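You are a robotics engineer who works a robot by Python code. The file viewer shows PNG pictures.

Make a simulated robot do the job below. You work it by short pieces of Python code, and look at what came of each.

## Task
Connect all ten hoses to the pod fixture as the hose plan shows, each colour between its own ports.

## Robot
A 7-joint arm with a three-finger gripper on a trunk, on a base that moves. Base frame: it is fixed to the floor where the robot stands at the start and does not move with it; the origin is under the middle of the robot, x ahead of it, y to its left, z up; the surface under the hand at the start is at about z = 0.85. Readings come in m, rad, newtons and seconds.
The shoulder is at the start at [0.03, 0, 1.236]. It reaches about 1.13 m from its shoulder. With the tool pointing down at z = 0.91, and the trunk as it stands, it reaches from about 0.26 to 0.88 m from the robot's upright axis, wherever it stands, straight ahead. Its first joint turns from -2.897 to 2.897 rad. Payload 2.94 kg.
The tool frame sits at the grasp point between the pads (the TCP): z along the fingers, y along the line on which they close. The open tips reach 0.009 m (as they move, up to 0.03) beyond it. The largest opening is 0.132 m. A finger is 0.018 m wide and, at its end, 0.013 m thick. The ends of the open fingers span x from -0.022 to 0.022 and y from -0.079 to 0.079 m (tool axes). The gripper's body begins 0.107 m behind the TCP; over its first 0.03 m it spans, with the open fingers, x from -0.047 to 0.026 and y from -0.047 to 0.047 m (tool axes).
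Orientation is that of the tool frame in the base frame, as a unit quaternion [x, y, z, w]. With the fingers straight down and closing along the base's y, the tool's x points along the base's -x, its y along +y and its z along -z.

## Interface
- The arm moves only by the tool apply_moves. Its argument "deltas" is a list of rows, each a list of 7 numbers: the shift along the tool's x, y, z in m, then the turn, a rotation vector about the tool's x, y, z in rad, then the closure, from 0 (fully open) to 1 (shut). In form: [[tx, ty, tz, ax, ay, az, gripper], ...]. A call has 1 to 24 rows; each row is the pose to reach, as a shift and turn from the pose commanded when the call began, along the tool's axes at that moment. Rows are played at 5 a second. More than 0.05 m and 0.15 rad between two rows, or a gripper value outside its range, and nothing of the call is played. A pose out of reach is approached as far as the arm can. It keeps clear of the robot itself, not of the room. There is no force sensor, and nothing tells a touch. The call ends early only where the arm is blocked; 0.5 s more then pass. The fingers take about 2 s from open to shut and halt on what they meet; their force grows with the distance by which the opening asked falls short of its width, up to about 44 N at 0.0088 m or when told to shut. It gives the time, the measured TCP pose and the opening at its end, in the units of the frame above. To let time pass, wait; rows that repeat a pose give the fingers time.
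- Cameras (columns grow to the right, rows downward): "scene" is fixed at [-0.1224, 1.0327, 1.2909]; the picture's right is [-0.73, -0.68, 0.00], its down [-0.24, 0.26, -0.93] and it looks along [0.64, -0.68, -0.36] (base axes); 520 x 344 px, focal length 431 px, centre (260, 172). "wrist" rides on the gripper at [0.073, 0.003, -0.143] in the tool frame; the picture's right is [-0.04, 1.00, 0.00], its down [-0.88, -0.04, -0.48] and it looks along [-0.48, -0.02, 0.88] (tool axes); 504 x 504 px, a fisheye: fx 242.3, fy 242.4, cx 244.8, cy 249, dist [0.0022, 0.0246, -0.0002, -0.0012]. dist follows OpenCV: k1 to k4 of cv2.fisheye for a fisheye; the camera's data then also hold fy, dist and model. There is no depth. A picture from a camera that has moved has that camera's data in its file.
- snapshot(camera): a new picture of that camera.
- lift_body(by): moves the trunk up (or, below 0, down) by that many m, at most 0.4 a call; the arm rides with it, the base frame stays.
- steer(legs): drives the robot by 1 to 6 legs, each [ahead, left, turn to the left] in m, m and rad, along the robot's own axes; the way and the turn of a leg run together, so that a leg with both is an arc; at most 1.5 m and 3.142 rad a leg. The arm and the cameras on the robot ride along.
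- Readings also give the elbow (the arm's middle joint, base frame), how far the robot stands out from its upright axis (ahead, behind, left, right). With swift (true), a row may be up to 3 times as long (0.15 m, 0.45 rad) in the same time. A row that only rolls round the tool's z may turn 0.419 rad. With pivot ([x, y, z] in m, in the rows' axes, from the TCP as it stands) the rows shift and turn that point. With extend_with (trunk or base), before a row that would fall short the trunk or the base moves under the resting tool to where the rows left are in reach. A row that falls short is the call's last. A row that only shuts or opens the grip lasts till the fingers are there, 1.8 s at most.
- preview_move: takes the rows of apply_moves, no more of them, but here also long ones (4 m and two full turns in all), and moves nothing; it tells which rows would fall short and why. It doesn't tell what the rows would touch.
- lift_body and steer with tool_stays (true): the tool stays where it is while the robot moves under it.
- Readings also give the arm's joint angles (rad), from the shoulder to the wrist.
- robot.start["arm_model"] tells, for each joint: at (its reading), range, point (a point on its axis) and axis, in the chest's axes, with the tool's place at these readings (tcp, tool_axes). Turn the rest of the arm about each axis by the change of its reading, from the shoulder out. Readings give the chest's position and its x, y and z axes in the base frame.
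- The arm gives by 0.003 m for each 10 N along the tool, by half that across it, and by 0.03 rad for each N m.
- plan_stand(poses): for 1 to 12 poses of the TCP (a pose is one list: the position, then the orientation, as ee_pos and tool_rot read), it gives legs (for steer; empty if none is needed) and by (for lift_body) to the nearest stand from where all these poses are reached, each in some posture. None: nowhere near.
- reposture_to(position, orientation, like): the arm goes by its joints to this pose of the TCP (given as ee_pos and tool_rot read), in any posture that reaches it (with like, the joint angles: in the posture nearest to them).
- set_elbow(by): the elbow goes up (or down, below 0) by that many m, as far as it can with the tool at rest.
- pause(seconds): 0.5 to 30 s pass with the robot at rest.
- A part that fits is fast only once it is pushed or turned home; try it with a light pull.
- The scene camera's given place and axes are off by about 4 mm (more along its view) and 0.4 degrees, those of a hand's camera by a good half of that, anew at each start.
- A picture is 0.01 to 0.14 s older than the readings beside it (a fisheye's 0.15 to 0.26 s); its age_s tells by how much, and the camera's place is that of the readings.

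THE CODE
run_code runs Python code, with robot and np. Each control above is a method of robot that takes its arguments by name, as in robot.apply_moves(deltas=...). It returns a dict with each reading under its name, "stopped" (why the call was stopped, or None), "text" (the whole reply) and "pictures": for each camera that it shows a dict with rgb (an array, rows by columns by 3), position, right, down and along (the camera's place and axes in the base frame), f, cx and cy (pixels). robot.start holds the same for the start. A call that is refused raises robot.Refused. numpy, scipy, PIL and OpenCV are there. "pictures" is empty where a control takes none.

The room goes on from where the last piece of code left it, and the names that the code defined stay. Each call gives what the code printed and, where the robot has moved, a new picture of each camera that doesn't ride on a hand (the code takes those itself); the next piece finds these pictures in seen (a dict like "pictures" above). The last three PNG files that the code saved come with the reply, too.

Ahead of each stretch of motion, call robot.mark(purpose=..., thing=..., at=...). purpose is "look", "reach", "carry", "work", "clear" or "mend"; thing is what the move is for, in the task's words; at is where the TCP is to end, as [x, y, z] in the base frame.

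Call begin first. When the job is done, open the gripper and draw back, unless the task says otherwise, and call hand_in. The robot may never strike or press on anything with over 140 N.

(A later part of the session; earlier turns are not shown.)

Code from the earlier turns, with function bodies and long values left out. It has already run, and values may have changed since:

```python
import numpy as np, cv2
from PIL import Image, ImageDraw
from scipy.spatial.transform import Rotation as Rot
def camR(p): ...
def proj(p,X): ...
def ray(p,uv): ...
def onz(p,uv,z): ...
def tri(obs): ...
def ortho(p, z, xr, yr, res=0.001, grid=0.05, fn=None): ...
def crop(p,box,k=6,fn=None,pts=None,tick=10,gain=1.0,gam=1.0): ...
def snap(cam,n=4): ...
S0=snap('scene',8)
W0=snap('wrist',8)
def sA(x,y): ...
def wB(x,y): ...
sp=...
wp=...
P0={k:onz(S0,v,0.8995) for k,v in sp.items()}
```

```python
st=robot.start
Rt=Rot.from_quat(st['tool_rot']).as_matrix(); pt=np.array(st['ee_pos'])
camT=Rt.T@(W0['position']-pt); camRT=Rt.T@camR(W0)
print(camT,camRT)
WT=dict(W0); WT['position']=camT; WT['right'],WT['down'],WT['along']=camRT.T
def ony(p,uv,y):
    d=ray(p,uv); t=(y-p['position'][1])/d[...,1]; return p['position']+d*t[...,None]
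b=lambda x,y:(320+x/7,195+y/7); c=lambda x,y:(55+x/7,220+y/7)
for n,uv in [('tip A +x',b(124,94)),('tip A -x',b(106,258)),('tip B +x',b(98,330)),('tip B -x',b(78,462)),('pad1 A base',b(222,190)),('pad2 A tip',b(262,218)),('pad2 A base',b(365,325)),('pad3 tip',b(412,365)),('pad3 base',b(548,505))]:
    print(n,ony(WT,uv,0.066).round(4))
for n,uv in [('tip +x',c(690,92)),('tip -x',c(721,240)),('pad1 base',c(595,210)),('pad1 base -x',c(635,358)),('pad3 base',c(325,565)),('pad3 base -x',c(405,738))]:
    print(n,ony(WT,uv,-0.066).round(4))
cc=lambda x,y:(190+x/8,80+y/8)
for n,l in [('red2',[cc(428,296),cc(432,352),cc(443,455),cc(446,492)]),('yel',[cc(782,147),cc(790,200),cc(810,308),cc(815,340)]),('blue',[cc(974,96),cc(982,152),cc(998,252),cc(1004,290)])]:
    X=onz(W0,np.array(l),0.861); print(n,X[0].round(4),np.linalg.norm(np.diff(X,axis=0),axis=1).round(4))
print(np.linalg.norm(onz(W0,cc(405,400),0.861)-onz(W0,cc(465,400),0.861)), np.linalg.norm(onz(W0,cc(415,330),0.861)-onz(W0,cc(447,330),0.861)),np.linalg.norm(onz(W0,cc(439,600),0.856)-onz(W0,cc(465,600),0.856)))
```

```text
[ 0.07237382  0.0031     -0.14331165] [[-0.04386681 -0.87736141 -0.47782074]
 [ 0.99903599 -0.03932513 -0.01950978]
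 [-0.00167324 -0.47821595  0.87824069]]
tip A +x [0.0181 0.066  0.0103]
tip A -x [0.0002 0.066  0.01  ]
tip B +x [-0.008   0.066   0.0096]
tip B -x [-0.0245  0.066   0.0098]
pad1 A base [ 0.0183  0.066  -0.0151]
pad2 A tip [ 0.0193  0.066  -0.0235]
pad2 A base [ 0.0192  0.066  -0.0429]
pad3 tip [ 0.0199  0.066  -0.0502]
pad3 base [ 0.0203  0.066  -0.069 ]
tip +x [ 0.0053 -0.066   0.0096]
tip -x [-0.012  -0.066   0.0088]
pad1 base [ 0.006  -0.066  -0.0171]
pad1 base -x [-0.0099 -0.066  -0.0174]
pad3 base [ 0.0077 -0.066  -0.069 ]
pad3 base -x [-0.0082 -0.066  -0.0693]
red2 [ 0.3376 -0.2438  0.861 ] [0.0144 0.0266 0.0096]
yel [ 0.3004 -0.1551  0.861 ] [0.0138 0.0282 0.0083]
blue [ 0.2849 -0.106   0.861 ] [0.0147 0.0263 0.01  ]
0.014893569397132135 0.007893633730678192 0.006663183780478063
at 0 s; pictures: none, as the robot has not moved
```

```python
src2 = r'''
from scipy.spatial.transform import Slerp
from scipy.interpolate import CubicSpline, PchipInterpolator
import pickle, time
def Rtool(yaw,tilt=0.0,roll=0.0):
    # yaw (deg): heading of the tool's +x (camera side); tilt>0 lowers the +x side
    a=np.radians(yaw); x=np.array([np.cos(a),np.sin(a),0]); z=np.array([0,0,-1.0]); y=np.cross(z,x)
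    R=np.stack([x,y,z],1)
    return R@Rot.from_euler('y',-np.radians(tilt)).as_matrix()@Rot.from_euler('x',np.radians(roll)).as_matrix()
class St: pass
def upd(r):
    G.r=r; G.p=np.array(r['ee_pos']); G.R=Rot.from_quat(r['tool_rot']).as_matrix(); G.w=r['grip_width']; G.q=np.array(r['joint angles'])
def rows_of(poses):
    out=[]
    for p,R,g in poses:
        out.append(list(G.cR.T@(np.asarray(p)-G.cp))+list(Rot.from_matrix(G.cR.T@R).as_rotvec())+[float(np.clip(g,0,1))])
    return out
def play(poses,verbose=True,**kw):
    r=None
    for i in range(0,len(poses),24):
        ch=poses[i:i+24]
        r=robot.apply_moves(deltas=rows_of(ch),**kw); upd(r)
        G.cp,G.cR,G.cg=np.array(ch[-1][0],float),ch[-1][1].copy(),ch[-1][2]
        if r['stopped']:
            print('STOPPED',r['text']); G.cp,G.cR=G.p.copy(),G.R.copy(); break
    if verbose: print('t=%.1f p=%s err(mm)=%s rot(deg)=%s w=%.4f q=%s'%(r['clock'],G.p.round(4),((G.p-G.cp)*1000).round(1),np.degrees(Rot.from_matrix(G.R@G.cR.T).as_rotvec()).round(2),G.w,G.q.round(2)))
    return r
def path(wps,v=0.04,w=0.12,ramp=2.5,start=None,nmin=1):
    # wps: list of (p,R,g); smooth curve through them, eased at both ends; v,w per row
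    p0,R0,g0=start if start is not None else (G.cp,G.cR,G.cg)
    P=[np.array(p0,float)];Rs=[R0];gs=[g0]
    for p,R,g in wps:
        P.append(np.array(p,float) if p is not None else P[-1]); Rs.append(R if R is not None else Rs[-1]); gs.append(g if g is not None else gs[-1])
    P=np.array(P); ro=Rot.from_matrix(np.array(Rs))
    d=np.array([max(np.linalg.norm(P[i+1]-P[i])/v,(ro[i].inv()*ro[i+1]).magnitude()/w,1e-3) for i in range(len(P)-1)])
    s=np.r_[0,np.cumsum(d)]
    f=PchipInterpolator(s,P) if len(P)>2 else (lambda t:P[0]+np.outer(np.atleast_1d(t)/s[-1],P[1]-P[0]))
    sl=Slerp(s,ro)
    ss=np.linspace(0,s[-1],600); pp=f(ss); rr=sl(ss)
    dd=np.maximum(np.maximum(np.linalg.norm(np.diff(pp,axis=0),axis=1)/v,(rr[:-1].inv()*rr[1:]).magnitude()/w),1e-9)
    L=np.r_[0,np.cumsum(dd)]; T=L[-1]
    n=max(int(np.ceil(T+min(ramp,np.sqrt(T*ramp)))),nmin)
    t=np.linspace(0,n,400); ra=min(ramp,n/2); vel=np.minimum(1,np.minimum(t,n-t)/ra); c=np.r_[0,np.cumsum((vel[1:]+vel[:-1])/2)]; c=c/c[-1]*T
    sk=np.interp(np.interp(np.arange(1,n+1),t,c),L,ss); sk[-1]=s[-1]
    return [(f(np.array([k]))[0],sl([k]).as_matrix()[0],float(np.interp(k,s,gs))) for k in sk]
def go(wps,**kw):
    vb=kw.pop('verbose',True)
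    return play(path(wps,**kw),verbose=vb)
def grip(g,hold=0):
    return play([(G.cp,G.cR,g)]*(1+hold))
def prev(wps):
    r=robot.preview_move(deltas=rows_of([(p,R,0.5) for p,R,*_ in wps])); print(r['text']); return r
def snap(cam,n=3):
    ps=[robot.snapshot(camera=cam)['pictures'][cam] for i in range(n)]
    p=dict(ps[-1]); p['rgb']=np.mean([q['rgb'].astype(np.float32) for q in ps],0).astype(np.float32)
    p['tp']=G.p.copy(); p['tR']=G.R.copy(); p['w']=G.w
    return p
'''
open('h2.py','w').write(src2); exec(src2)
G=St(); upd(robot.start); G.cp=G.p.copy(); G.cR=G.R.copy(); G.cg=0.0
W0['tp']=G.p.copy(); W0['tR']=G.R.copy()
for uv in [wB(117,72),wB(136,230),wB(137,300),wB(137,400)]: print(onz(W0,uv,0.858).round(4))
tgt=np.array([0.338,0.108,0.975]); R1=Rtool(189)
prev([(tgt,R1),(tgt-[0,0,0.095],R1)])
robot.mark(purpose='reach',thing='red hose',at=[0.338,0.108,0.88])
go([(tgt,R1,0.75)])
W1=snap('wrist',5); S1=snap('scene',4)
crop(W1,(0,0,504,504),2.5,'a.png',tick=50,gain=1.2)
crop(S1,(280,0,520,240),4,'b.png',tick=20,gain=1.2)
```

```text
[0.2556 0.0945 0.858 ]
[0.3062 0.104  0.858 ]
[0.3291 0.106  0.858 ]
[0.362  0.1089 0.858 ]
every row is in reach
t=4.0 p=[0.3373 0.1096 0.9765] err(mm)=[-0.7  1.6  1.5] rot(deg)=[-0.11 -0.01  0.06] w=0.0327 q=[-0.34 -0.05  0.64  2.22 -0.    0.33  0.18]
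at 4 s; pictures: scene, a.png, b.png
```

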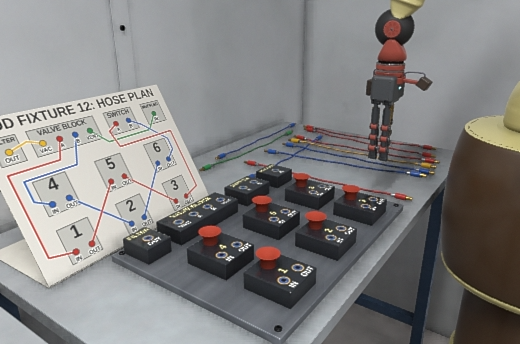

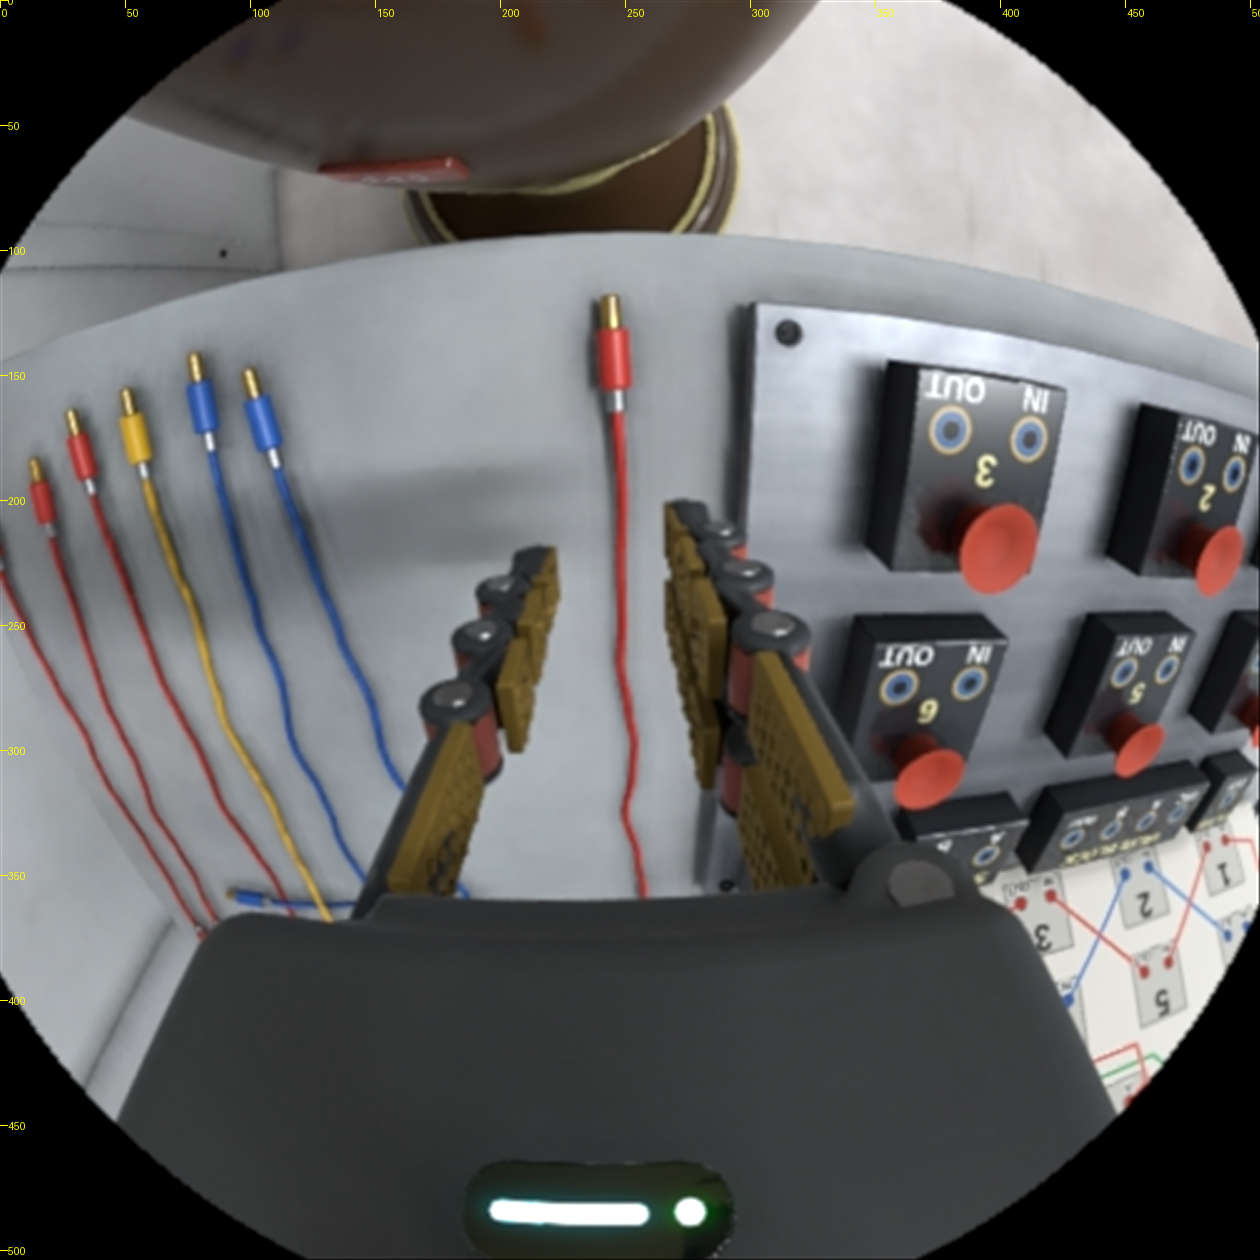

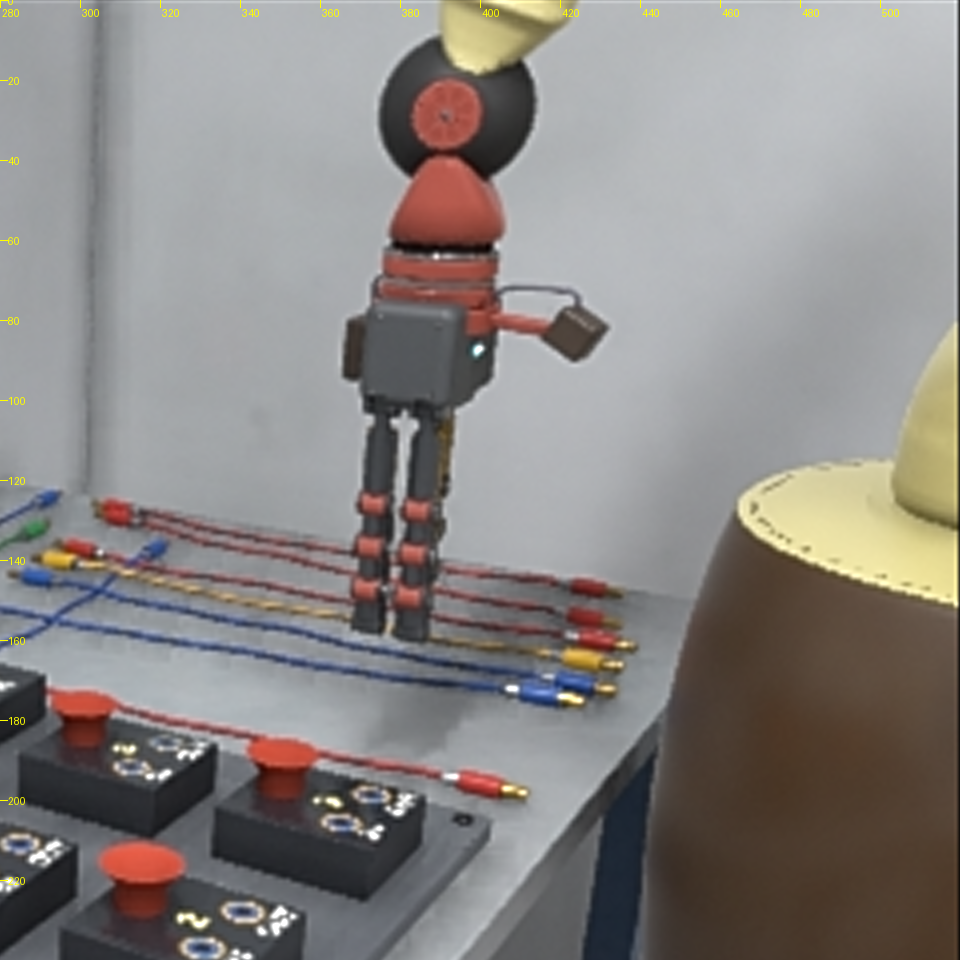

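```python
src3 = r'''
from scipy import ndimage as ndi
from scipy.optimize import least_squares
def patch(p,X,half=0.016,res=0.00025):
    n=int(round(half/res)); a=np.arange(-n,n+1)*res
    Q=np.stack([X[0]-a[:,None]+0*a[None,:],X[1]-a[None,:]+0*a[:,None],np.full((2*n+1,2*n+1),X[2])],-1)
    uv=proj(p,Q).astype(np.float32)
    return cv2.remap(np.ascontiguousarray(p['rgb'],dtype=np.float32),uv[...,0],uv[...,1],cv2.INTER_CUBIC),Q
def findport(p,X,search=0.006):
    res=0.00025; im,Q=patch(p,np.asarray(X,float),0.012+search,res)
    b=(im[...,2]-im[...,0]).astype(np.float32)
    n=48; a=np.arange(-n,n+1)*res; r=np.hypot(a[:,None],a[None,:])
    T=np.exp(-((r-0.0058)/0.0018)**2)*1.0-np.exp(-((r-0.0092)/0.0014)**2)*0.8
    T=np.where(r<0.0118,T,0); T=np.where(r<0.0118,T-T[r<0.0118].mean(),0).astype(np.float32)
    c=cv2.matchTemplate(b,T,cv2.TM_CCOEFF_NORMED)
    i,j=np.unravel_index(c.argmax(),c.shape); sc=c[i,j]; di=dj=0
    if 0<i<c.shape[0]-1 and 0<j<c.shape[1]-1:
        di=0.5*(c[i-1,j]-c[i+1,j])/(c[i-1,j]-2*c[i,j]+c[i+1,j]); dj=0.5*(c[i,j-1]-c[i,j+1])/(c[i,j-1]-2*c[i,j]+c[i,j+1])
    else: sc=0
    Y=Q[i+n,j+n]-np.array([di,dj,0])*res
    return proj(p,Y),Y,float(sc)
'''
open('h3.py','w').write(src3); exec(src3)
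for k in P0:
    o=[]
    for p in (S0,W0,W1):
        uv,Y,sc=findport(p,P0[k],0.012 if p is not S0 else 0.005); o.append('%s %.2f'%(Y[:2].round(4),sc))
    print(k,o)
crop(W1,(190,105,430,325),5.5,'a.png',gain=1.3)
im,_=patch(W1,findport(W1,P0['6OUT'],0.012)[1],0.015,0.00005); Image.fromarray(np.clip(im*1.3,0,255).astype(np.uint8)).save('b.png')
```

```text
FOUT ['[0.5023 0.6681] 0.61', '[0.5122 0.6808] 0.00', '[0.4935 0.6568] 0.00']
VAC ['[0.513  0.5915] 0.55', '[0.5245 0.6035] 0.00', '[0.502  0.5795] 0.00']
VA ['[0.5196 0.5496] 0.53', '[0.5137 0.5406] 0.44', '[0.5073 0.5375] 0.52']
VB ['[0.5253 0.5076] 0.54', '[0.5188 0.4996] 0.40', '[0.5143 0.4988] 0.00']
VENT ['[0.5323 0.4646] 0.51', '[0.5242 0.4575] 0.41', '[0.5204 0.4584] 0.00']
SA ['[0.5437 0.3835] 0.42', '[0.5351 0.3783] 0.47', '[0.5325 0.3807] 0.00']
SB ['[0.5487 0.3419] 0.50', '[0.54   0.3382] 0.47', '[0.5502 0.3327] 0.13']
MIN ['[0.5677 0.2413] 0.45', '[0.5526 0.2448] 0.00', '[0.5706 0.2444] 0.24']
4IN ['[0.3607 0.6152] 0.69', '[0.373 0.627] 0.00', '[0.373 0.627] 0.00']
4OUT ['[0.3666 0.5735] 0.61', '[0.3788 0.5848] 0.00', '[0.3621 0.5608] 0.00']
1IN ['[0.2363 0.5985] 0.77', '[0.2486 0.6103] 0.00', '[0.2486 0.6103] 0.00']
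1OUT ['[0.2425 0.5565] 0.73', '[0.255  0.5678] 0.00', '[0.255  0.5678] 0.00']
5IN ['[0.3835 0.4554] 0.53', '[0.3806 0.4462] 0.43', '[0.3758 0.4461] 0.67']
5OUT ['[0.3893 0.4137] 0.55', '[0.3858 0.4058] 0.47', '[0.381  0.4052] 0.71']
2IN ['[0.2593 0.4383] 0.57', '[0.2531 0.431 ] 0.41', '[0.2558 0.4293] 0.74']
2OUT ['[0.266  0.3953] 0.62', '[0.2631 0.3899] 0.45', '[0.2612 0.389 ] 0.80']
6IN ['[0.4088 0.2924] 0.45', '[0.401  0.2907] 0.51', '[0.3963 0.2921] 0.00']
6OUT ['[0.4174 0.2479] 0.52', '[0.4065 0.2495] 0.53', '[0.4032 0.2522] 0.00']
3IN ['[0.2815 0.2783] 0.46', '[0.2791 0.2743] 0.52', '[0.2762 0.2758] 0.95']
3OUT ['[0.2878 0.2354] 0.43', '[0.2845 0.233 ] 0.56', '[0.2815 0.2356] 0.97']
at 4 s; pictures: a.png, b.png
```

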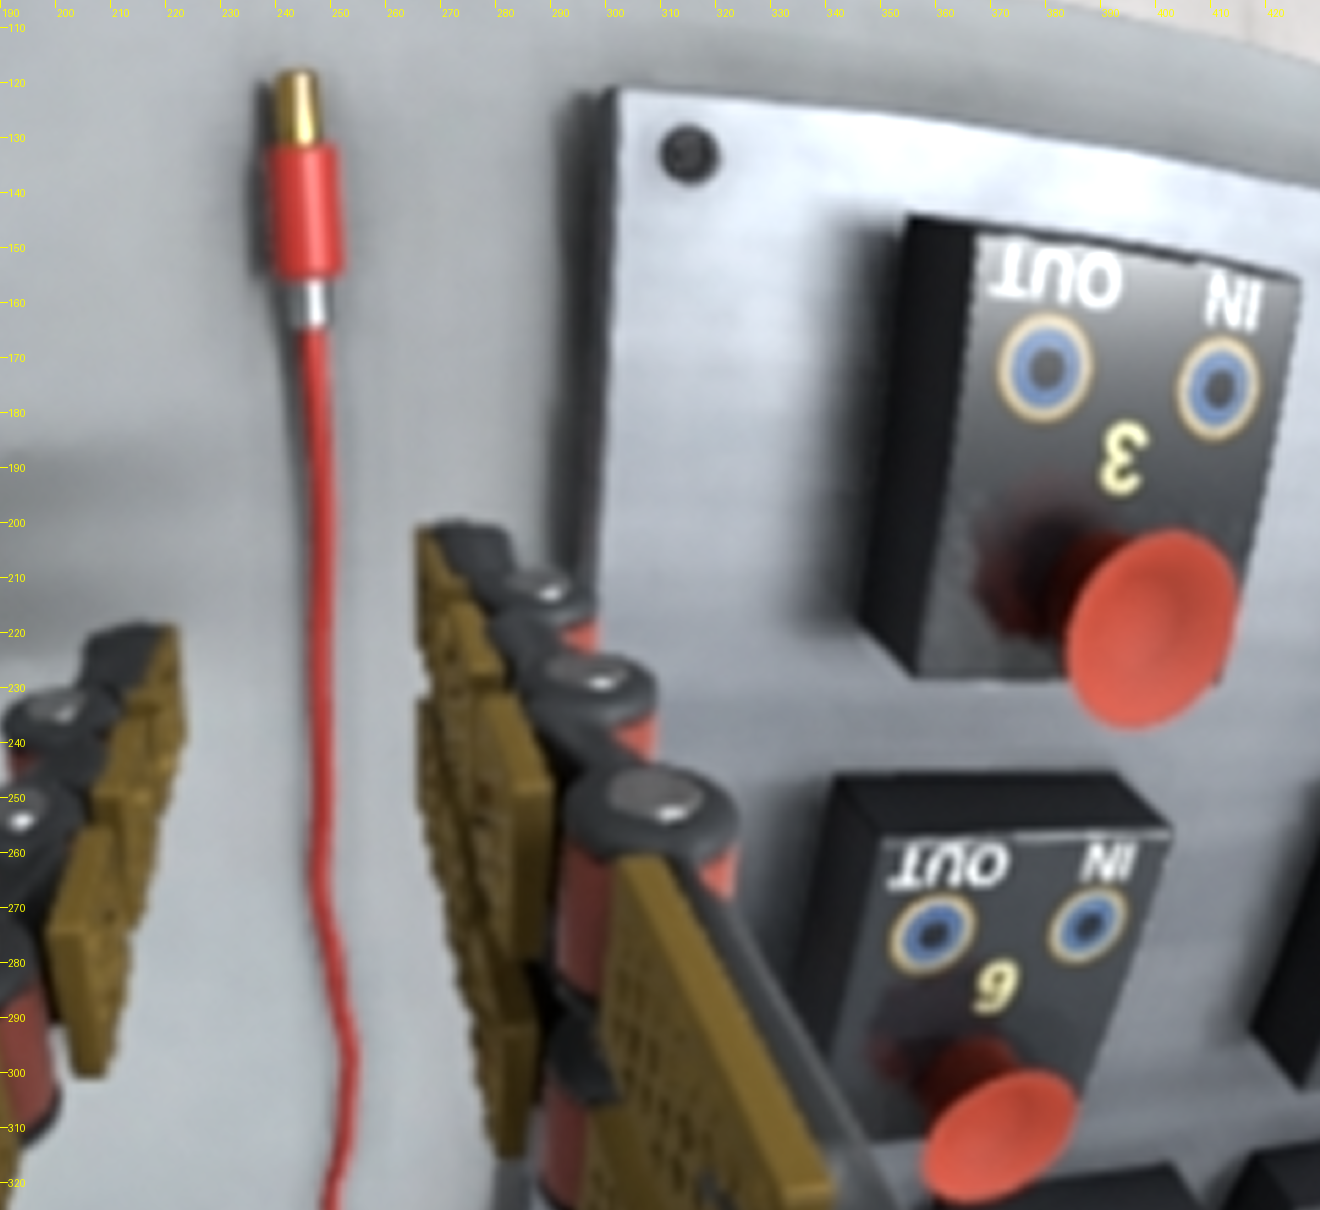

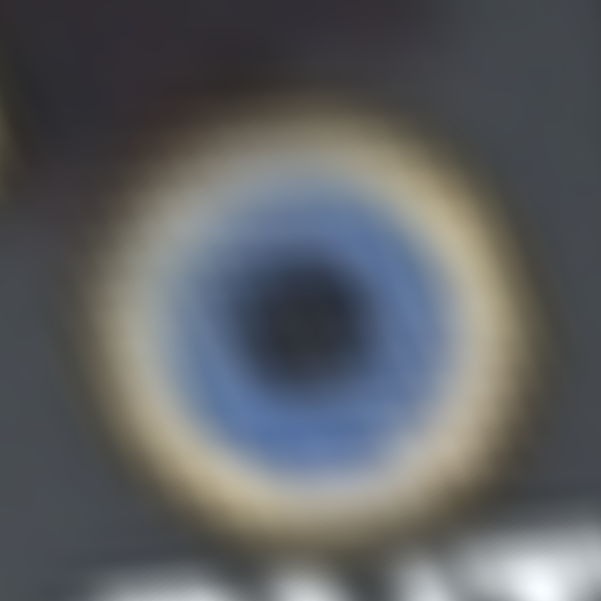

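```python
names=list(P0)
OBS=[]  # (picture, name, uv, sigma)
for k in names:
    OBS.append((S0,k,np.array(sp[k]),0.35))
for k in wp: OBS.append((W0,k,np.array(wp[k]),0.3))
for k in ['3IN','3OUT','2IN','2OUT','5IN','5OUT','6IN','6OUT','SA','VENT','VB','VA']:
    uv,Y,sc=findport(W1,P0[k]+[-0.010,-0.003,0],0.008); print(k,Y.round(4),round(sc,2))
    if sc>0.4: OBS.append((W1,k,uv,0.3))
PADS=[(b(124,94),[0.022,0.066,0.009]),(b(78,462),[-0.022,0.066,0.009]),(c(690,92),[0.009,-0.066,0.009]),(c(721,240),[-0.009,-0.066,0.009]),(b(106,258),[0.004,0.066,0.009]),(b(98,330),[-0.004,0.066,0.009])]
# mount as the pictures give it
for p in (W0,W1): print(p['tR'].T@(p['position']-p['tp']), Rot.from_matrix(camRT.T@p['tR'].T@camR(p)).as_rotvec())
```

```text
3IN [0.2762 0.2758 0.8995] 0.95
3OUT [0.2815 0.2356 0.8995] 0.97
2IN [0.2558 0.4293 0.8995] 0.74
2OUT [0.2612 0.389  0.8995] 0.8
5IN [0.3758 0.4461 0.8995] 0.67
5OUT [0.381  0.4052 0.8995] 0.71
6IN [0.3962 0.2922 0.8995] 0.85
6OUT [0.4017 0.2518 0.8995] 0.89
SA [0.5283 0.3782 0.8995] 0.62
VENT [0.5172 0.4562 0.8995] 0.55
VB [0.5122 0.4968 0.8995] 0.56
VA [0.5075 0.538  0.8995] 0.0
[ 0.07237382  0.0031     -0.14331165] [-1.34565450e-17 -1.62985521e-18 -3.32736568e-18]
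[ 0.07279738  0.0011989  -0.14079117] [ 0.00065136 -0.00064825 -0.00088434]
at 4 s; pictures: none, as the robot has not moved
```

```python
src4 = r'''
def withpose(p,pos,R):
    q=dict(p); q['position']=np.array(pos); q['right'],q['down'],q['along']=R.T; return q
def adj(p,d):  # d: shift and turn in the camera's own axes
    R=camR(p); return withpose(p,p['position']+R@d[:3],R@Rot.from_rotvec(d[3:]).as_matrix())
'''
open('h4.py','w').write(src4); exec(src4)
MT=np.array([0.073,0.003,-0.143]); MR=camRT.copy()
WTn=withpose(W0,MT,MR)
def BA(OBS,wpics,verbose=True):
    n=len(names)
    x0=np.r_[np.zeros(12),np.array([P0[k][:2] for k in names]).ravel(),0.8995,np.zeros(6*len(wpics))]
    idx={id(p):i for i,p in enumerate(wpics)}
    def un(x): return x[:6],x[6:12],{k:np.r_[x[12+2*i:14+2*i],x[12+2*n]] for i,k in enumerate(names)},x[13+2*n:].reshape(-1,6)
    def res(x):
        dm,ds,P,e=un(x); r=[dm[:3]/0.0025,dm[3:]/0.004,ds[:3]/0.005,ds[3:]/0.007,(e[:,:3]/0.0009).ravel(),(e[:,3:]/0.0015).ravel()]
        cams={id(p):adj(adj(p,e[i]),dm) for i,p in enumerate(wpics)}; cams[id(S0)]=adj(S0,ds)
        for p,k,uv,sg in OBS: r.append((proj(cams[id(p)],P[k])-uv)/sg)
        ct=adj(WTn,dm)
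        for uv,X in PADS: r.append((proj(ct,X)-uv)/1.0)
        return np.concatenate(r)
    s=least_squares(res,x0,x_scale=1e-3); dm,ds,P,e=un(s.x)
    C=np.linalg.inv(s.jac.T@s.jac)
    if verbose:
        print('cost',2*s.cost,len(s.fun),'mount',(dm*1000).round(2),'+-',(np.sqrt(np.diag(C)[:6])*1000).round(2),'\nscene',(ds*1000).round(2),'z',s.x[12+2*n],np.sqrt(C[12+2*n,12+2*n])); print((e*1000).round(2))
    return dm,ds,P,e
DM,DS,PP,E=BA(OBS,[W0,W1])
u=PP['MIN']-PP['FOUT']; u/=np.linalg.norm(u); vv=np.array([-u[1],u[0],0]); print(np.degrees(np.arctan2(vv[1],vv[0])))
for k in names: d=PP[k]-PP['3OUT']; print(k,PP[k].round(4),round(d@u*1000,1),round(d@vv*1000,1))
ct=adj(WTn,DM)
for uv,X in PADS: print((proj(ct,X)-uv).round(1),ony(ct,uv,X[1]).round(4))
a_=lambda x,y:(190+x/5.5,105+y/5.5)
for n,uv,y in [('A tip +x',a_(416,526),0.0164),('B tip +x',a_(417,700),0.0164),('S tip +x',a_(178,625),-0.0164),('S tip -x',a_(187,738),-0.0164)]:
    d=ray(ct,uv); 
    print(n,ony(ct,uv,y).round(4))
for n,uv,x in [('A tip +x',a_(416,526),0.022),('B tip +x',a_(417,700),-0.004),('S tip +x',a_(178,625),0.009),('S tip -x',a_(187,738),-0.009)]:
    d=ray(ct,uv); print(n,(ct['position']+d*(x-ct['position'][0])/d[0]).round(4))
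W0c=adj(adj(W0,E[0]),DM); W1c=adj(adj(W1,E[1]),DM); S0c=adj(S0,DS)
print('plug',tri([(S0c,sA(1305,208)),(W0c,wB(126,158)),(W1c,a_(305,211))]))
print('screw',tri([(S0c,sA(1286,246)),(W0c,wB(311,129)),(W1c,a_(690,154))]))
print('ferr',tri([(S0c,sA(1272,199)),(W0c,wB(135,213)),(W1c,a_(311,302))]))
```

```text
cost 10.581202779625059 122 mount [ 0.12 -1.75 -2.09  1.72 -0.03 -0.21] +- [0.6  0.51 0.83 2.44 2.63 2.13] 
scene [ 2.47  2.73  0.24 -7.15  2.03  3.39] z 0.8935226551712021 0.0018808931417058992
[[-0.23 -0.21  0.07  0.14 -0.42 -0.43]
 [ 0.23  0.35 -0.1  -0.05  0.39  0.29]]
7.854547202846803
FOUT [0.4939 0.6695 0.8935] -395.9 271.1
VAC [0.505  0.593  0.8935] -318.6 271.6
VA [0.5106 0.551  0.8935] -276.3 271.5
VB [0.5172 0.5094 0.8935] -234.2 272.3
VENT [0.5224 0.4677 0.8935] -192.2 271.8
SA [0.5337 0.3871 0.8935] -110.8 271.9
SB [0.5386 0.3459 0.8935] -69.3 271.2
MIN [0.5514 0.2523 0.8935] 25.2 271.1
4IN [0.3549 0.6161 0.8935] -362.1 126.2
4OUT [0.3602 0.5744 0.8935] -320.0 125.7
1IN [0.231  0.5996 0.8935] -362.7 1.1
1OUT [0.237  0.5575 0.8935] -320.1 1.3
5IN [0.3768 0.4575 0.8935] -201.9 126.1
5OUT [0.3821 0.4153 0.8935] -159.4 125.6
2IN [0.2528 0.4406 0.8935] -202.2 1.0
2OUT [0.2583 0.3989 0.8935] -160.1 0.8
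6IN [0.3978 0.2985 0.8935] -41.6 125.3
6OUT [0.4033 0.2568 0.8935] 0.6 125.0
3IN [0.2738 0.2819 0.8935] -42.0 0.1
3OUT [0.2794 0.2402 0.8935] 0.0 0.0
[ 0.2 -0.2] [0.0217 0.066  0.0094]
[-0.2  1.2] [-0.0208  0.066   0.0089]
[-0.3 -0.4] [ 0.0085 -0.066   0.0093]
[ 0.2 -0. ] [-0.0088 -0.066   0.0086]
[ 0.1 -0.2] [0.0038 0.066  0.0091]
[-0.  -0.7] [-0.0044  0.066   0.0087]
A tip +x [0.023  0.0164 0.0256]
B tip +x [-0.0031  0.0164  0.0269]
S tip +x [ 0.0097 -0.0164  0.0271]
S tip -x [-0.007  -0.0164  0.0258]
A tip +x [0.022  0.0166 0.0288]
B tip +x [-0.004   0.0166  0.029 ]
S tip +x [ 0.009  -0.0166  0.029 ]
S tip -x [-0.009  -0.0169  0.0299]
plug (array([0.27904341, 0.10211488, 0.85362334]), [array([0.23, 0.03]), array([0.02, 0.17]), array([0.11, 0.12])])
screw (array([0.25636218, 0.17231415, 0.86288862]), [array([0.04, 0.06]), array([ 0.1 , -0.08]), array([-0.2 ,  0.28])])
ferr (array([0.29677045, 0.10552522, 0.85479163]), [array([ 0.19, -0.02]), array([-0.07,  0.12]), array([0.28, 0.1 ])])
at 4 s; pictures: none, as the robot has not moved
```

```python
for uv in [a_(297,70),a_(301,145),a_(309,277),a_(313,326)]: print(onz(W1c,uv,0.8545).round(4))
for uv in [a_(317,400),a_(320,480),a_(321,560),a_(321,660)]: print(onz(W1c,uv,0.851).round(4))
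R1=Rtool(186)
go([([0.332,0.1098,0.892],R1,0.83)])
W2=snap('wrist',5)
for k in names:
    uv,Y,sc=findport(adj(W2,DM),PP[k],0.006)
    if sc>0.5: print(k,((Y-PP[k])*1000).round(1),round(sc,2)); OBS.append((W2,k,uv,0.3))
DM,DS,PP,E=BA(OBS,[W0,W1,W2])
crop(W2,(170,130,330,290),6,'a.png',gain=1.3)
```

```text
[0.2515 0.0973 0.8545]
[0.266  0.0997 0.8545]
[0.2918 0.1043 0.8545]
[0.3015 0.1062 0.8545]
[0.3171 0.1089 0.851 ]
[0.3338 0.1115 0.851 ]
[0.3512 0.1138 0.851 ]
[0.3739 0.1165 0.851 ]
t=5.4 p=[0.3331 0.1105 0.8933] err(mm)=[1.1 0.7 1.3] rot(deg)=[-0.11 -0.12  0.3 ] w=0.0229 q=[-0.35  0.11  0.78  2.13  0.    0.12  0.23]
VENT [-0.1 -0.1  0. ] 0.51
SA [-0.7  0.2  0. ] 0.55
5OUT [-0.2 -0.2  0. ] 0.65
6IN [-0.4 -0.1  0. ] 0.84
6OUT [-0.2 -0.1  0. ] 0.88
3IN [-0.1 -0.4  0. ] 0.95
3OUT [-0.2 -0.3  0. ] 0.98
cost 11.539246095494155 142 mount [ 0.16 -1.71 -2.09  1.94 -0.24 -0.25] +- [0.56 0.47 0.83 2.14 2.39 2.07] 
scene [ 2.51  2.87  0.06 -7.22  1.94  3.35] z 0.8933197254343871 0.0015036854831340818
[[-0.24 -0.21  0.08  0.06 -0.36 -0.5 ]
 [ 0.21  0.26 -0.05 -0.14  0.5   0.13]
 [ 0.03  0.1  -0.05  0.2  -0.2   0.22]]
at 5 s; pictures: scene, a.png
```

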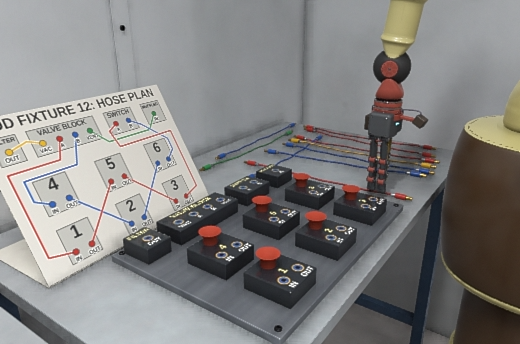

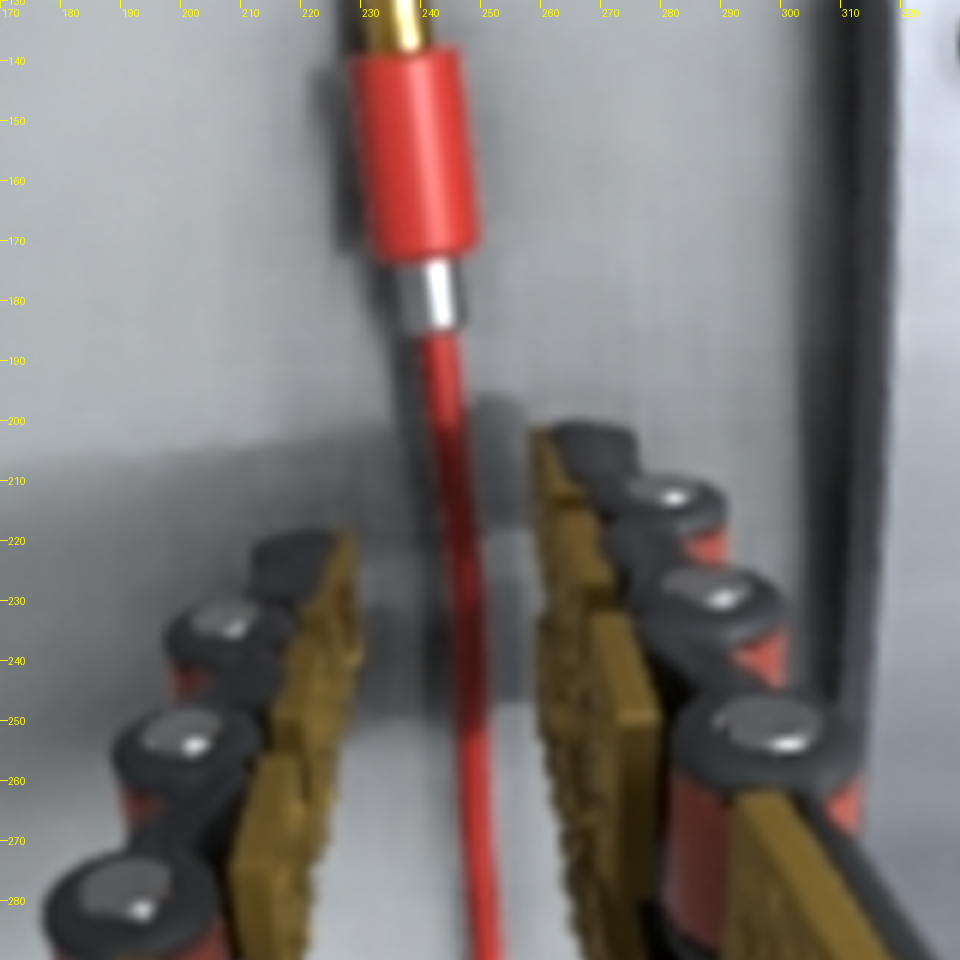

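```python
def toolpose(p):
    R=camR(p)@MR.T; return p['position']-R@MT,R
for p in (W0,W1,W2): print(toolpose(p)[0].round(4),p['tp'])
R1=Rtool(188)
go([([0.332,0.111,0.8772],R1,0.87)])
W3=snap('wrist',3); print(toolpose(W3)[0].round(4))
grip(1.0)
W4=snap('wrist',3); print(toolpose(W4)[0].round(4))
robot.mark(purpose='carry',thing='red hose',at=[0.32,0.2,1.0])
go([([0.332,0.111,0.93],R1,1.0),([0.325,0.14,0.99],Rtool(188,15),1.0)])
W5=snap('wrist',3); S5=snap('scene',4)
A=crop(W4,(190,130,300,290),5,gain=1.3); B=crop(W5,(190,130,300,290),5,gain=1.3); C=crop(S5,(300,90,430,220),6,gain=1.2)
def side(*I,fn='a.png'):
    o=Image.new('RGB',(sum(i.width for i in I),max(i.height for i in I))); x=0
    for i in I: o.paste(i,(x,0)); x+=i.width
    o.save(fn)
side(A,B,C)
```

```text
[ 0.4344 -0.2461  1.2196] [ 0.4338 -0.2462  1.2193]
[0.3377 0.1077 0.9742] [0.3373 0.1096 0.9765]
[0.3335 0.1097 0.894 ] [0.3331 0.1105 0.8933]
t=6.5 p=[0.3333 0.112  0.8787] err(mm)=[1.3 1.  1.5] rot(deg)=[ 0.25 -0.33  0.15] w=0.0172 q=[-0.35  0.14  0.8   2.1   0.03  0.09  0.18]
[0.3334 0.1102 0.8781]
t=8.1 p=[0.3322 0.1116 0.8789] err(mm)=[0.2 0.6 1.7] rot(deg)=[0.11 0.01 0.02] w=0.0035 q=[-0.35  0.14  0.8   2.1   0.01  0.09  0.2 ]
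[0.3326 0.1096 0.8782]
t=9.8 p=[0.3248 0.1417 0.9914] err(mm)=[-0.2  1.7  1.4] rot(deg)=[-0.03  0.13  0.1 ] w=0.0035 q=[-0.52 -0.41  0.93  2.22 -0.52  0.19  0.88]
at 10 s; pictures: scene, a.png
```

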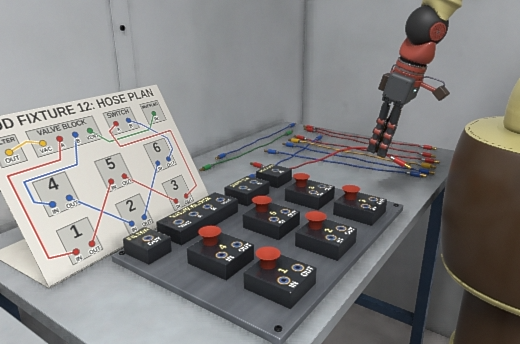

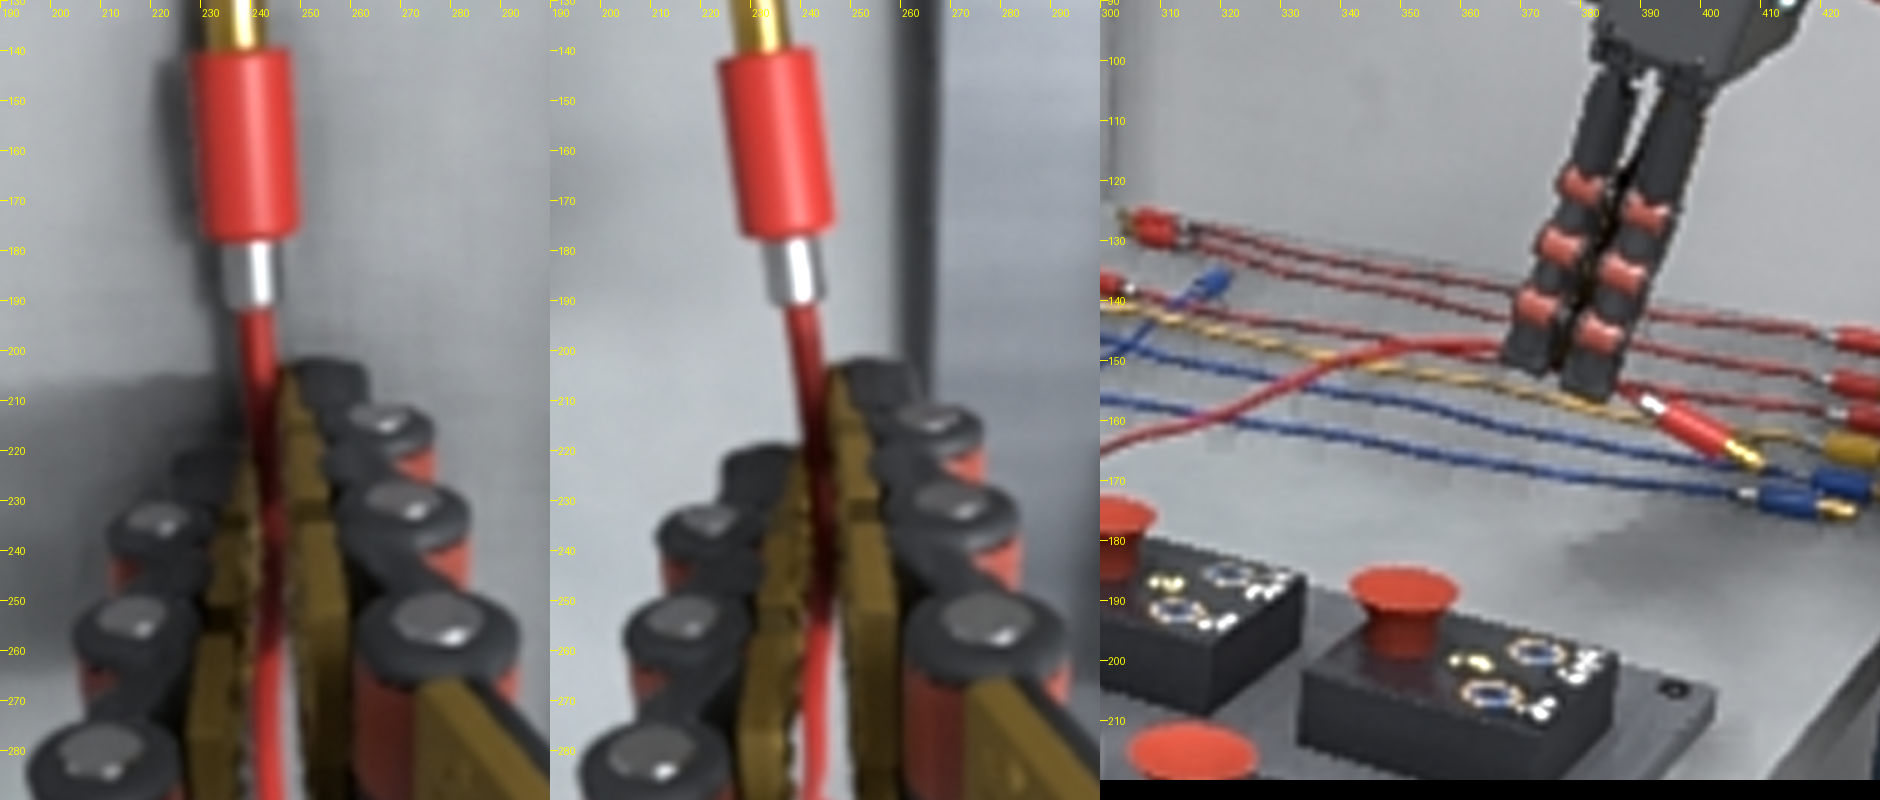

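```python
src5 = r'''
AM=robot.start['arm_model']
Q0=np.array(AM['at']); QR=np.array(AM['range']); JP=np.array(AM['point']); JA=np.array(AM['axis']); JA=JA/np.linalg.norm(JA,axis=1,keepdims=True)
T0p=np.array(AM['tcp']); T0R=np.array(AM['tool_axes']).T
def _rod(a,t):
    K=np.array([[0,-a[2],a[1]],[a[2],0,-a[0]],[-a[1],a[0],0]]); return np.eye(3)+np.sin(t)*K+(1-np.cos(t))*K@K
def fk(q,full=False):
    R=np.array(G.r['chest axes']).T; t=np.array(G.r['chest position']); pts=[];ax=[]
    for i in range(7):
        pts.append(R@JP[i]+t); ax.append(R@JA[i])
        Ri=_rod(JA[i],q[i]-Q0[i]); t=t+R@(JP[i]-Ri@JP[i]); R=R@Ri
    if full: return R@T0p+t,R@T0R,np.array(pts),np.array(ax)
    return R@T0p+t,R@T0R
def ik(p,R,q,it=60):
    q=np.array(q,float)
    for k in range(it):
        a,B,pts,ax=fk(q,True)
        e=np.r_[p-a,0.3*Rot.from_matrix(R@B.T).as_rotvec()]
        if np.linalg.norm(e)<2e-4: break
        J=np.r_[np.cross(ax,a-pts).T,0.3*ax.T]
        for rep in range(3):
            dq=J.T@np.linalg.solve(J@J.T+1e-4*np.eye(6),e)
            bad=((q+dq<QR[:,0]+0.03)&(dq<0))|((q+dq>QR[:,1]-0.03)&(dq>0))
            if not bad.any(): break
            J[:,bad]=0
        m=np.abs(dq).max()
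        q=np.clip(q+dq*min(1,0.3/max(m,1e-9)),QR[:,0]+0.02,QR[:,1]-0.02)
    return q,float(np.linalg.norm(e))
def side(*I,fn='a.png'):
    o=Image.new('RGB',(sum(i.width for i in I),max(i.height for i in I))); x=0
    for i in I: o.paste(i,(x,0)); x+=i.width
    o.save(fn)
'''
open('h5.py','w').write(src5); exec(src5)
print(fk(G.q)[0],G.p,G.r['chest position'])
S5c=adj(S5,DS); W5c=adj(W5,DM); pT,RT=toolpose(W5)
s5=lambda x,y:(300+(x-1100)/6,90+y/6); w5=lambda x,y:(190+(x-550)/5,130+y/5)
f1=tri([(S5c,s5(1642,398)),(W5c,w5(799,305))]); f2=tri([(S5c,s5(1728,443)),(W5c,w5(765,55))])
print(f1,f2)
n=(f2[0]-f1[0]); print(np.linalg.norm(n)); n/=np.linalg.norm(n); print(n,RT.T@n,RT.T@(f1[0]-pT))
tipT=RT.T@(f2[0]+0.014*n-pT); print('tip in tool',tipT)
for yaw in (200,180,165,150,135,110,90):
  for tilt in (60,75):
    R=Rtool(yaw,tilt); p=PP['3OUT']+[0,0,0.01]-R@tipT
    q=G.q.copy()
    for pp,RR,g in path([(p,R,1)]): q,e=ik(pp,RR,q)
    r=robot.preview_move(deltas=rows_of([(p,R,1)]))
    print(yaw,tilt,p.round(3),q.round(2),round(e,4),r['text'][:150])
```

```text
[0.32147353 0.14116418 0.99203098] [0.3248 0.1417 0.9914] [0.0019, 0.0019, 1.2324]
(array([0.30122973, 0.13408941, 0.95920506]), [array([-0.18, -0.13]), array([-0.1 , -0.68])]) (array([0.26838498, 0.12636657, 0.94672909]), [array([-0.28, -0.12]), array([-0.2 , -0.94])])
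0.03597317745267921
[-0.91303442 -0.21468333 -0.34681294] [ 0.9916345  -0.08420785  0.09782669] [ 0.03202604 -0.00202424  0.02370213]
tip in tool [ 0.08158117 -0.00623237  0.02859084]
200 60 [0.292 0.252 0.988] [-1.31 -0.79  1.61  2.07 -2.04  0.92  2.89] 0.0 every row is in reach
200 75 [0.271 0.244 0.99 ] [-1.56 -0.77  1.61  2.08 -1.8   1.15  2.84] 0.0508 would fall short: row 1 (row 1: the arm would meet the robot's body; short by 0.028 m and 0.262 rad; no clear posture reaches the last pose from here;
180 60 [0.295 0.246 0.988] [-1.43 -0.62  1.61  1.84 -1.53  1.03  2.78] 0.0001 every row is in reach
180 75 [0.273 0.246 0.99 ] [-1.61 -0.39  1.6   1.73 -1.44  1.29  2.89] 0.0252 would fall short: row 1 (row 1: the arm would meet the robot's body; short by 0.025 m and 0.227 rad; no clear posture reaches the last pose from here;
165 60 [0.296 0.242 0.988] [-1.43 -0.51  1.62  1.64 -1.26  1.13  2.72] 0.0001 every row is in reach
165 75 [0.275 0.248 0.99 ] [-1.58 -0.23  1.61  1.52 -1.24  1.38  2.91] 0.0001 would fall short: row 1 (row 1: the arm would meet the robot's body; short by 0.027 m and 0.244 rad; no clear posture reaches the last pose from here;
150 60 [0.296 0.238 0.988] [-1.38 -0.4   1.63  1.46 -1.04  1.24  2.69] 0.0001 every row is in reach
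150 75 [0.277 0.249 0.99 ] [-1.51 -0.13  1.61  1.32 -1.05  1.47  2.83] 0.0001 would fall short: row 1 (row 1: the arm would meet the robot's body; short by 0.027 m and 0.279 rad; no clear posture reaches the last pose from here;
135 60 [0.295 0.233 0.988] [-1.32 -0.28  1.62  1.28 -0.87  1.35  2.69] 0.0001 every row is in reach
135 75 [0.279 0.249 0.99 ] [-1.41 -0.02  1.6   1.11 -0.9   1.58  2.78] 0.0001 every row is in reach
110 60 [0.291 0.227 0.988] [-1.18 -0.1   1.58  1.03 -0.62  1.54  2.74] 0.0 every row is in reach
110 75 [0.283 0.248 0.99 ] [-1.24  0.18  1.52  0.86 -0.66  1.77  2.78] 0.0001 every row is in reach
90 60 [0.286 0.224 0.988] [-1.06  0.08  1.42  1.01 -0.44  1.61  2.84] 0.0 every row is in reach
90 75 [0.286 0.247 0.99 ] [-1.1   0.34  1.38  0.79 -0.48  1.87  2.86] 0.0 every row is in reach
at 10 s; pictures: scene
```

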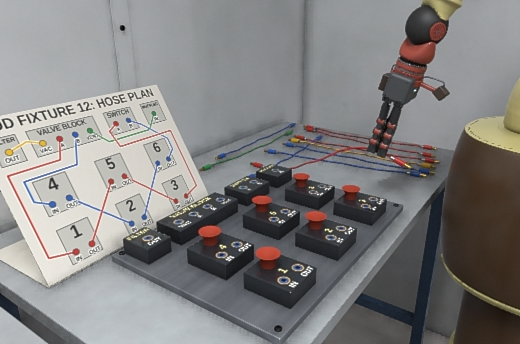

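```python
R=Rtool(150,62); tipT=np.array([0.0816,-0.0062,0.0265]); p=PP['3OUT']+[0,0,0.012]-R@tipT
wps=[((G.cp+p)/2+[0.01,0,0.02],Rtool(166,38),1.0),(p,R,1.0)]
ps=path(wps); print(len(ps)); print(robot.preview_move(deltas=rows_of(ps))['text'])
robot.mark(purpose='carry',thing='red hose',at=list(p))
play(ps)
W6=snap('wrist',3); S6=snap('scene',4)
W6c=adj(W6,DM); S6c=adj(S6,DS)
u=proj(W6c,PP['3OUT']); us=proj(S6c,PP['3OUT'])
side(crop(W6,(u[0]-50,u[1]-35,u[0]+50,u[1]+125),5,gain=1.3,pts=[u]),crop(S6,(us[0]-60,us[1]-80,us[0]+60,us[1]+30),7,gain=1.2,pts=[us]))
```

```text
12
every row is in reach
t=13.0 p=[0.2959 0.2388 0.9912] err(mm)=[0.5 0.7 1.4] rot(deg)=[-0.13 -0.02  0.05] w=0.0035 q=[-1.41 -0.29  1.54  1.5  -1.06  1.25  2.75]
at 13 s; pictures: scene, a.png
```

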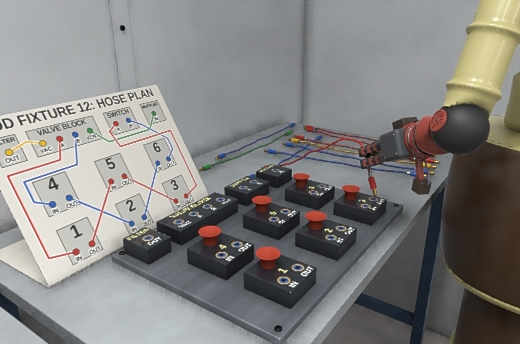

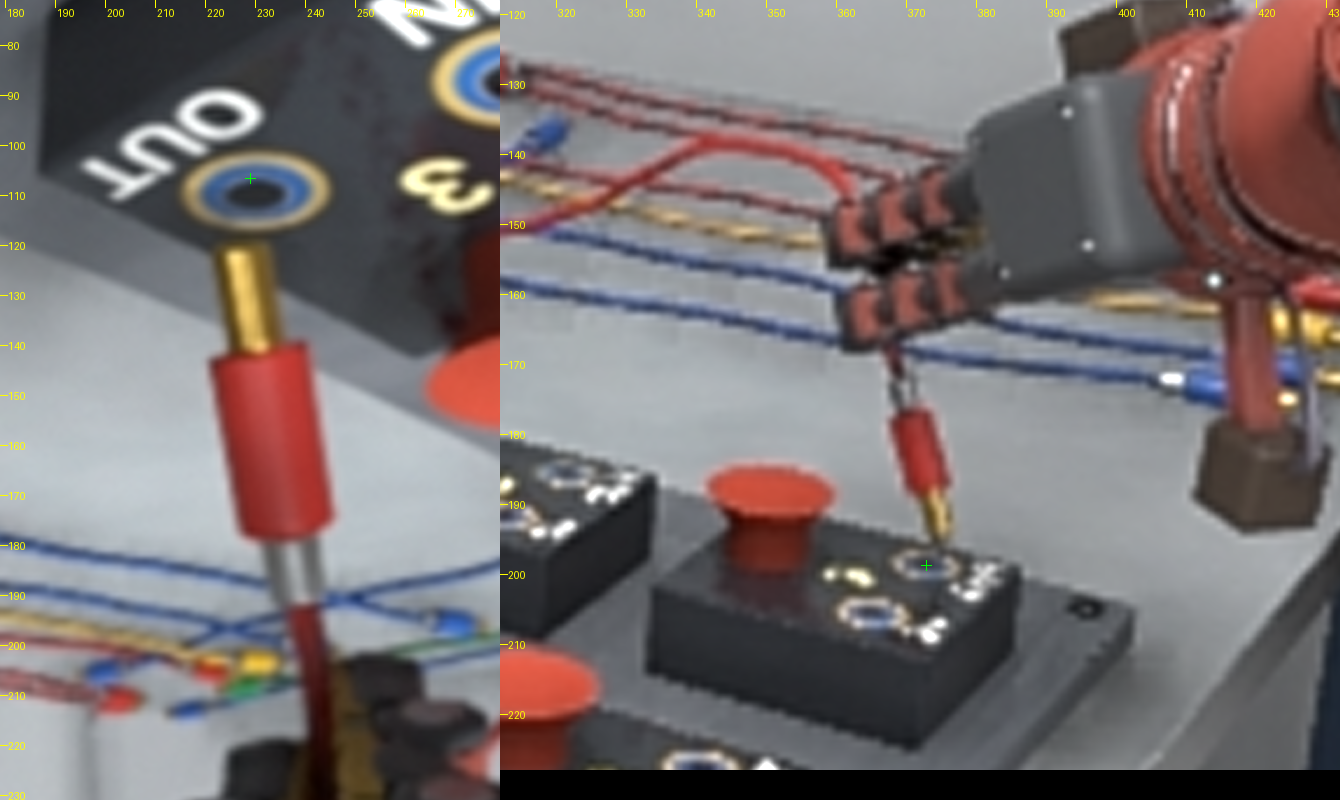

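```python
WP=[W0,W1,W2]
def addview(W,thr=0.55,search=0.005,only=None):
    n=0
    for k in (only or names):
        uv,Y,sc=findport(adj(W,DM),PP[k],search)
        if sc>thr and np.linalg.norm(uv-[245,249])<270: OBS.append((W,k,uv,0.35)); n+=1; print(k,((Y-PP[k])*1000).round(1)[:2],round(sc,2),end='; ')
    print()
    if n: WP.append(W)
addview(W5); addview(W6,search=0.008)
DM,DS,PP,E=BA(OBS,WP)
W6c=adj(adj(W6,E[-1]),DM); S6c=adj(S0,DS)
print(PP['3OUT'],proj(W6c,PP['3OUT']),proj(S6c,PP['3OUT']))
x0,y0=int(u[0]-50),int(u[1]-35); xs,ys=int(us[0]-60),int(us[1]-80)
w=lambda x,y:(x0+x/5,y0+y/5); s=lambda x,y:(xs+(x-500)/7,ys+y/7)
print(w(256,192))
t=tri([(W6c,w(244,246)),(S6c,s(942,538))]); f=tri([(W6c,w(296,603)),(S6c,s(900,377))]); print(t,f)
n=t[0]-f[0]; print(np.linalg.norm(n),n/np.linalg.norm(n),(t[0]-PP['3OUT'])*1000)
pT,RT=toolpose(W6); print(RT.T@(t[0]-pT),RT.T@(f[0]-pT),pT-G.cp)
```

```text
SA [ 1.8 -0.8] 0.6; SB [ 2.7 -1.2] 0.59; 5IN [ 1.7 -1. ] 0.66; 5OUT [ 1.9 -0.2] 0.68; 2IN [ 1.8 -0.4] 0.77; 2OUT [ 1.7 -0.3] 0.82; 6IN [ 1.7 -0.7] 0.8; 6OUT [ 1.7 -0.6] 0.82; 3IN [ 1.6 -0.2] 0.95; 3OUT [ 1.5 -0.2] 0.97; 
5OUT [3.7 0.3] 0.75; 6IN [ 3.9 -1.2] 0.68; 3IN [ 3.4 -0.9] 0.95; 3OUT [ 3.4 -1.5] 0.9; 
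cost 16.96432892510418 182 mount [ 0.   -1.61 -2.5   2.31 -0.01  1.49] +- [0.49 0.41 0.71 1.72 1.96 1.69] 
scene [ 1.22  1.99  1.85 -6.7   3.53  4.08] z 0.8944783658283647 0.000794039906756021
[[-0.32 -0.26  0.21  0.15 -0.8  -0.55]
 [ 0.17  0.73  0.1  -0.37  0.29  0.44]
 [ 0.08  0.68 -0.03  0.12 -0.31  0.56]
 [ 0.28 -0.33 -0.3   0.1   0.88 -0.49]
 [-0.53 -0.21 -0.41 -0.03 -0.25  0.32]]
[0.27991474 0.23995391 0.89447837] [230.13567942 109.38321604] [372.91793225 198.78954138]
(230.2, 109.4)
(array([0.27522057, 0.24099198, 0.90584068]), [array([-0.05, -0.3 ]), array([-0.03, -0.09])]) (array([0.29885226, 0.23253642, 0.95041507]), [array([ 0.08, -0.26]), array([ 0.02, -0.09])])
0.051154963452202516 [-0.46196283  0.1652931  -0.87136016] [-4.69417585  1.03806867 11.3623113 ]
[ 0.08250444 -0.00800472  0.02357922] [ 0.03153792 -0.0037051   0.02444983] [-4.70051213e-04  1.13393142e-03 -8.34342577e-05]
at 13 s; pictures: none, as the robot has not moved
```

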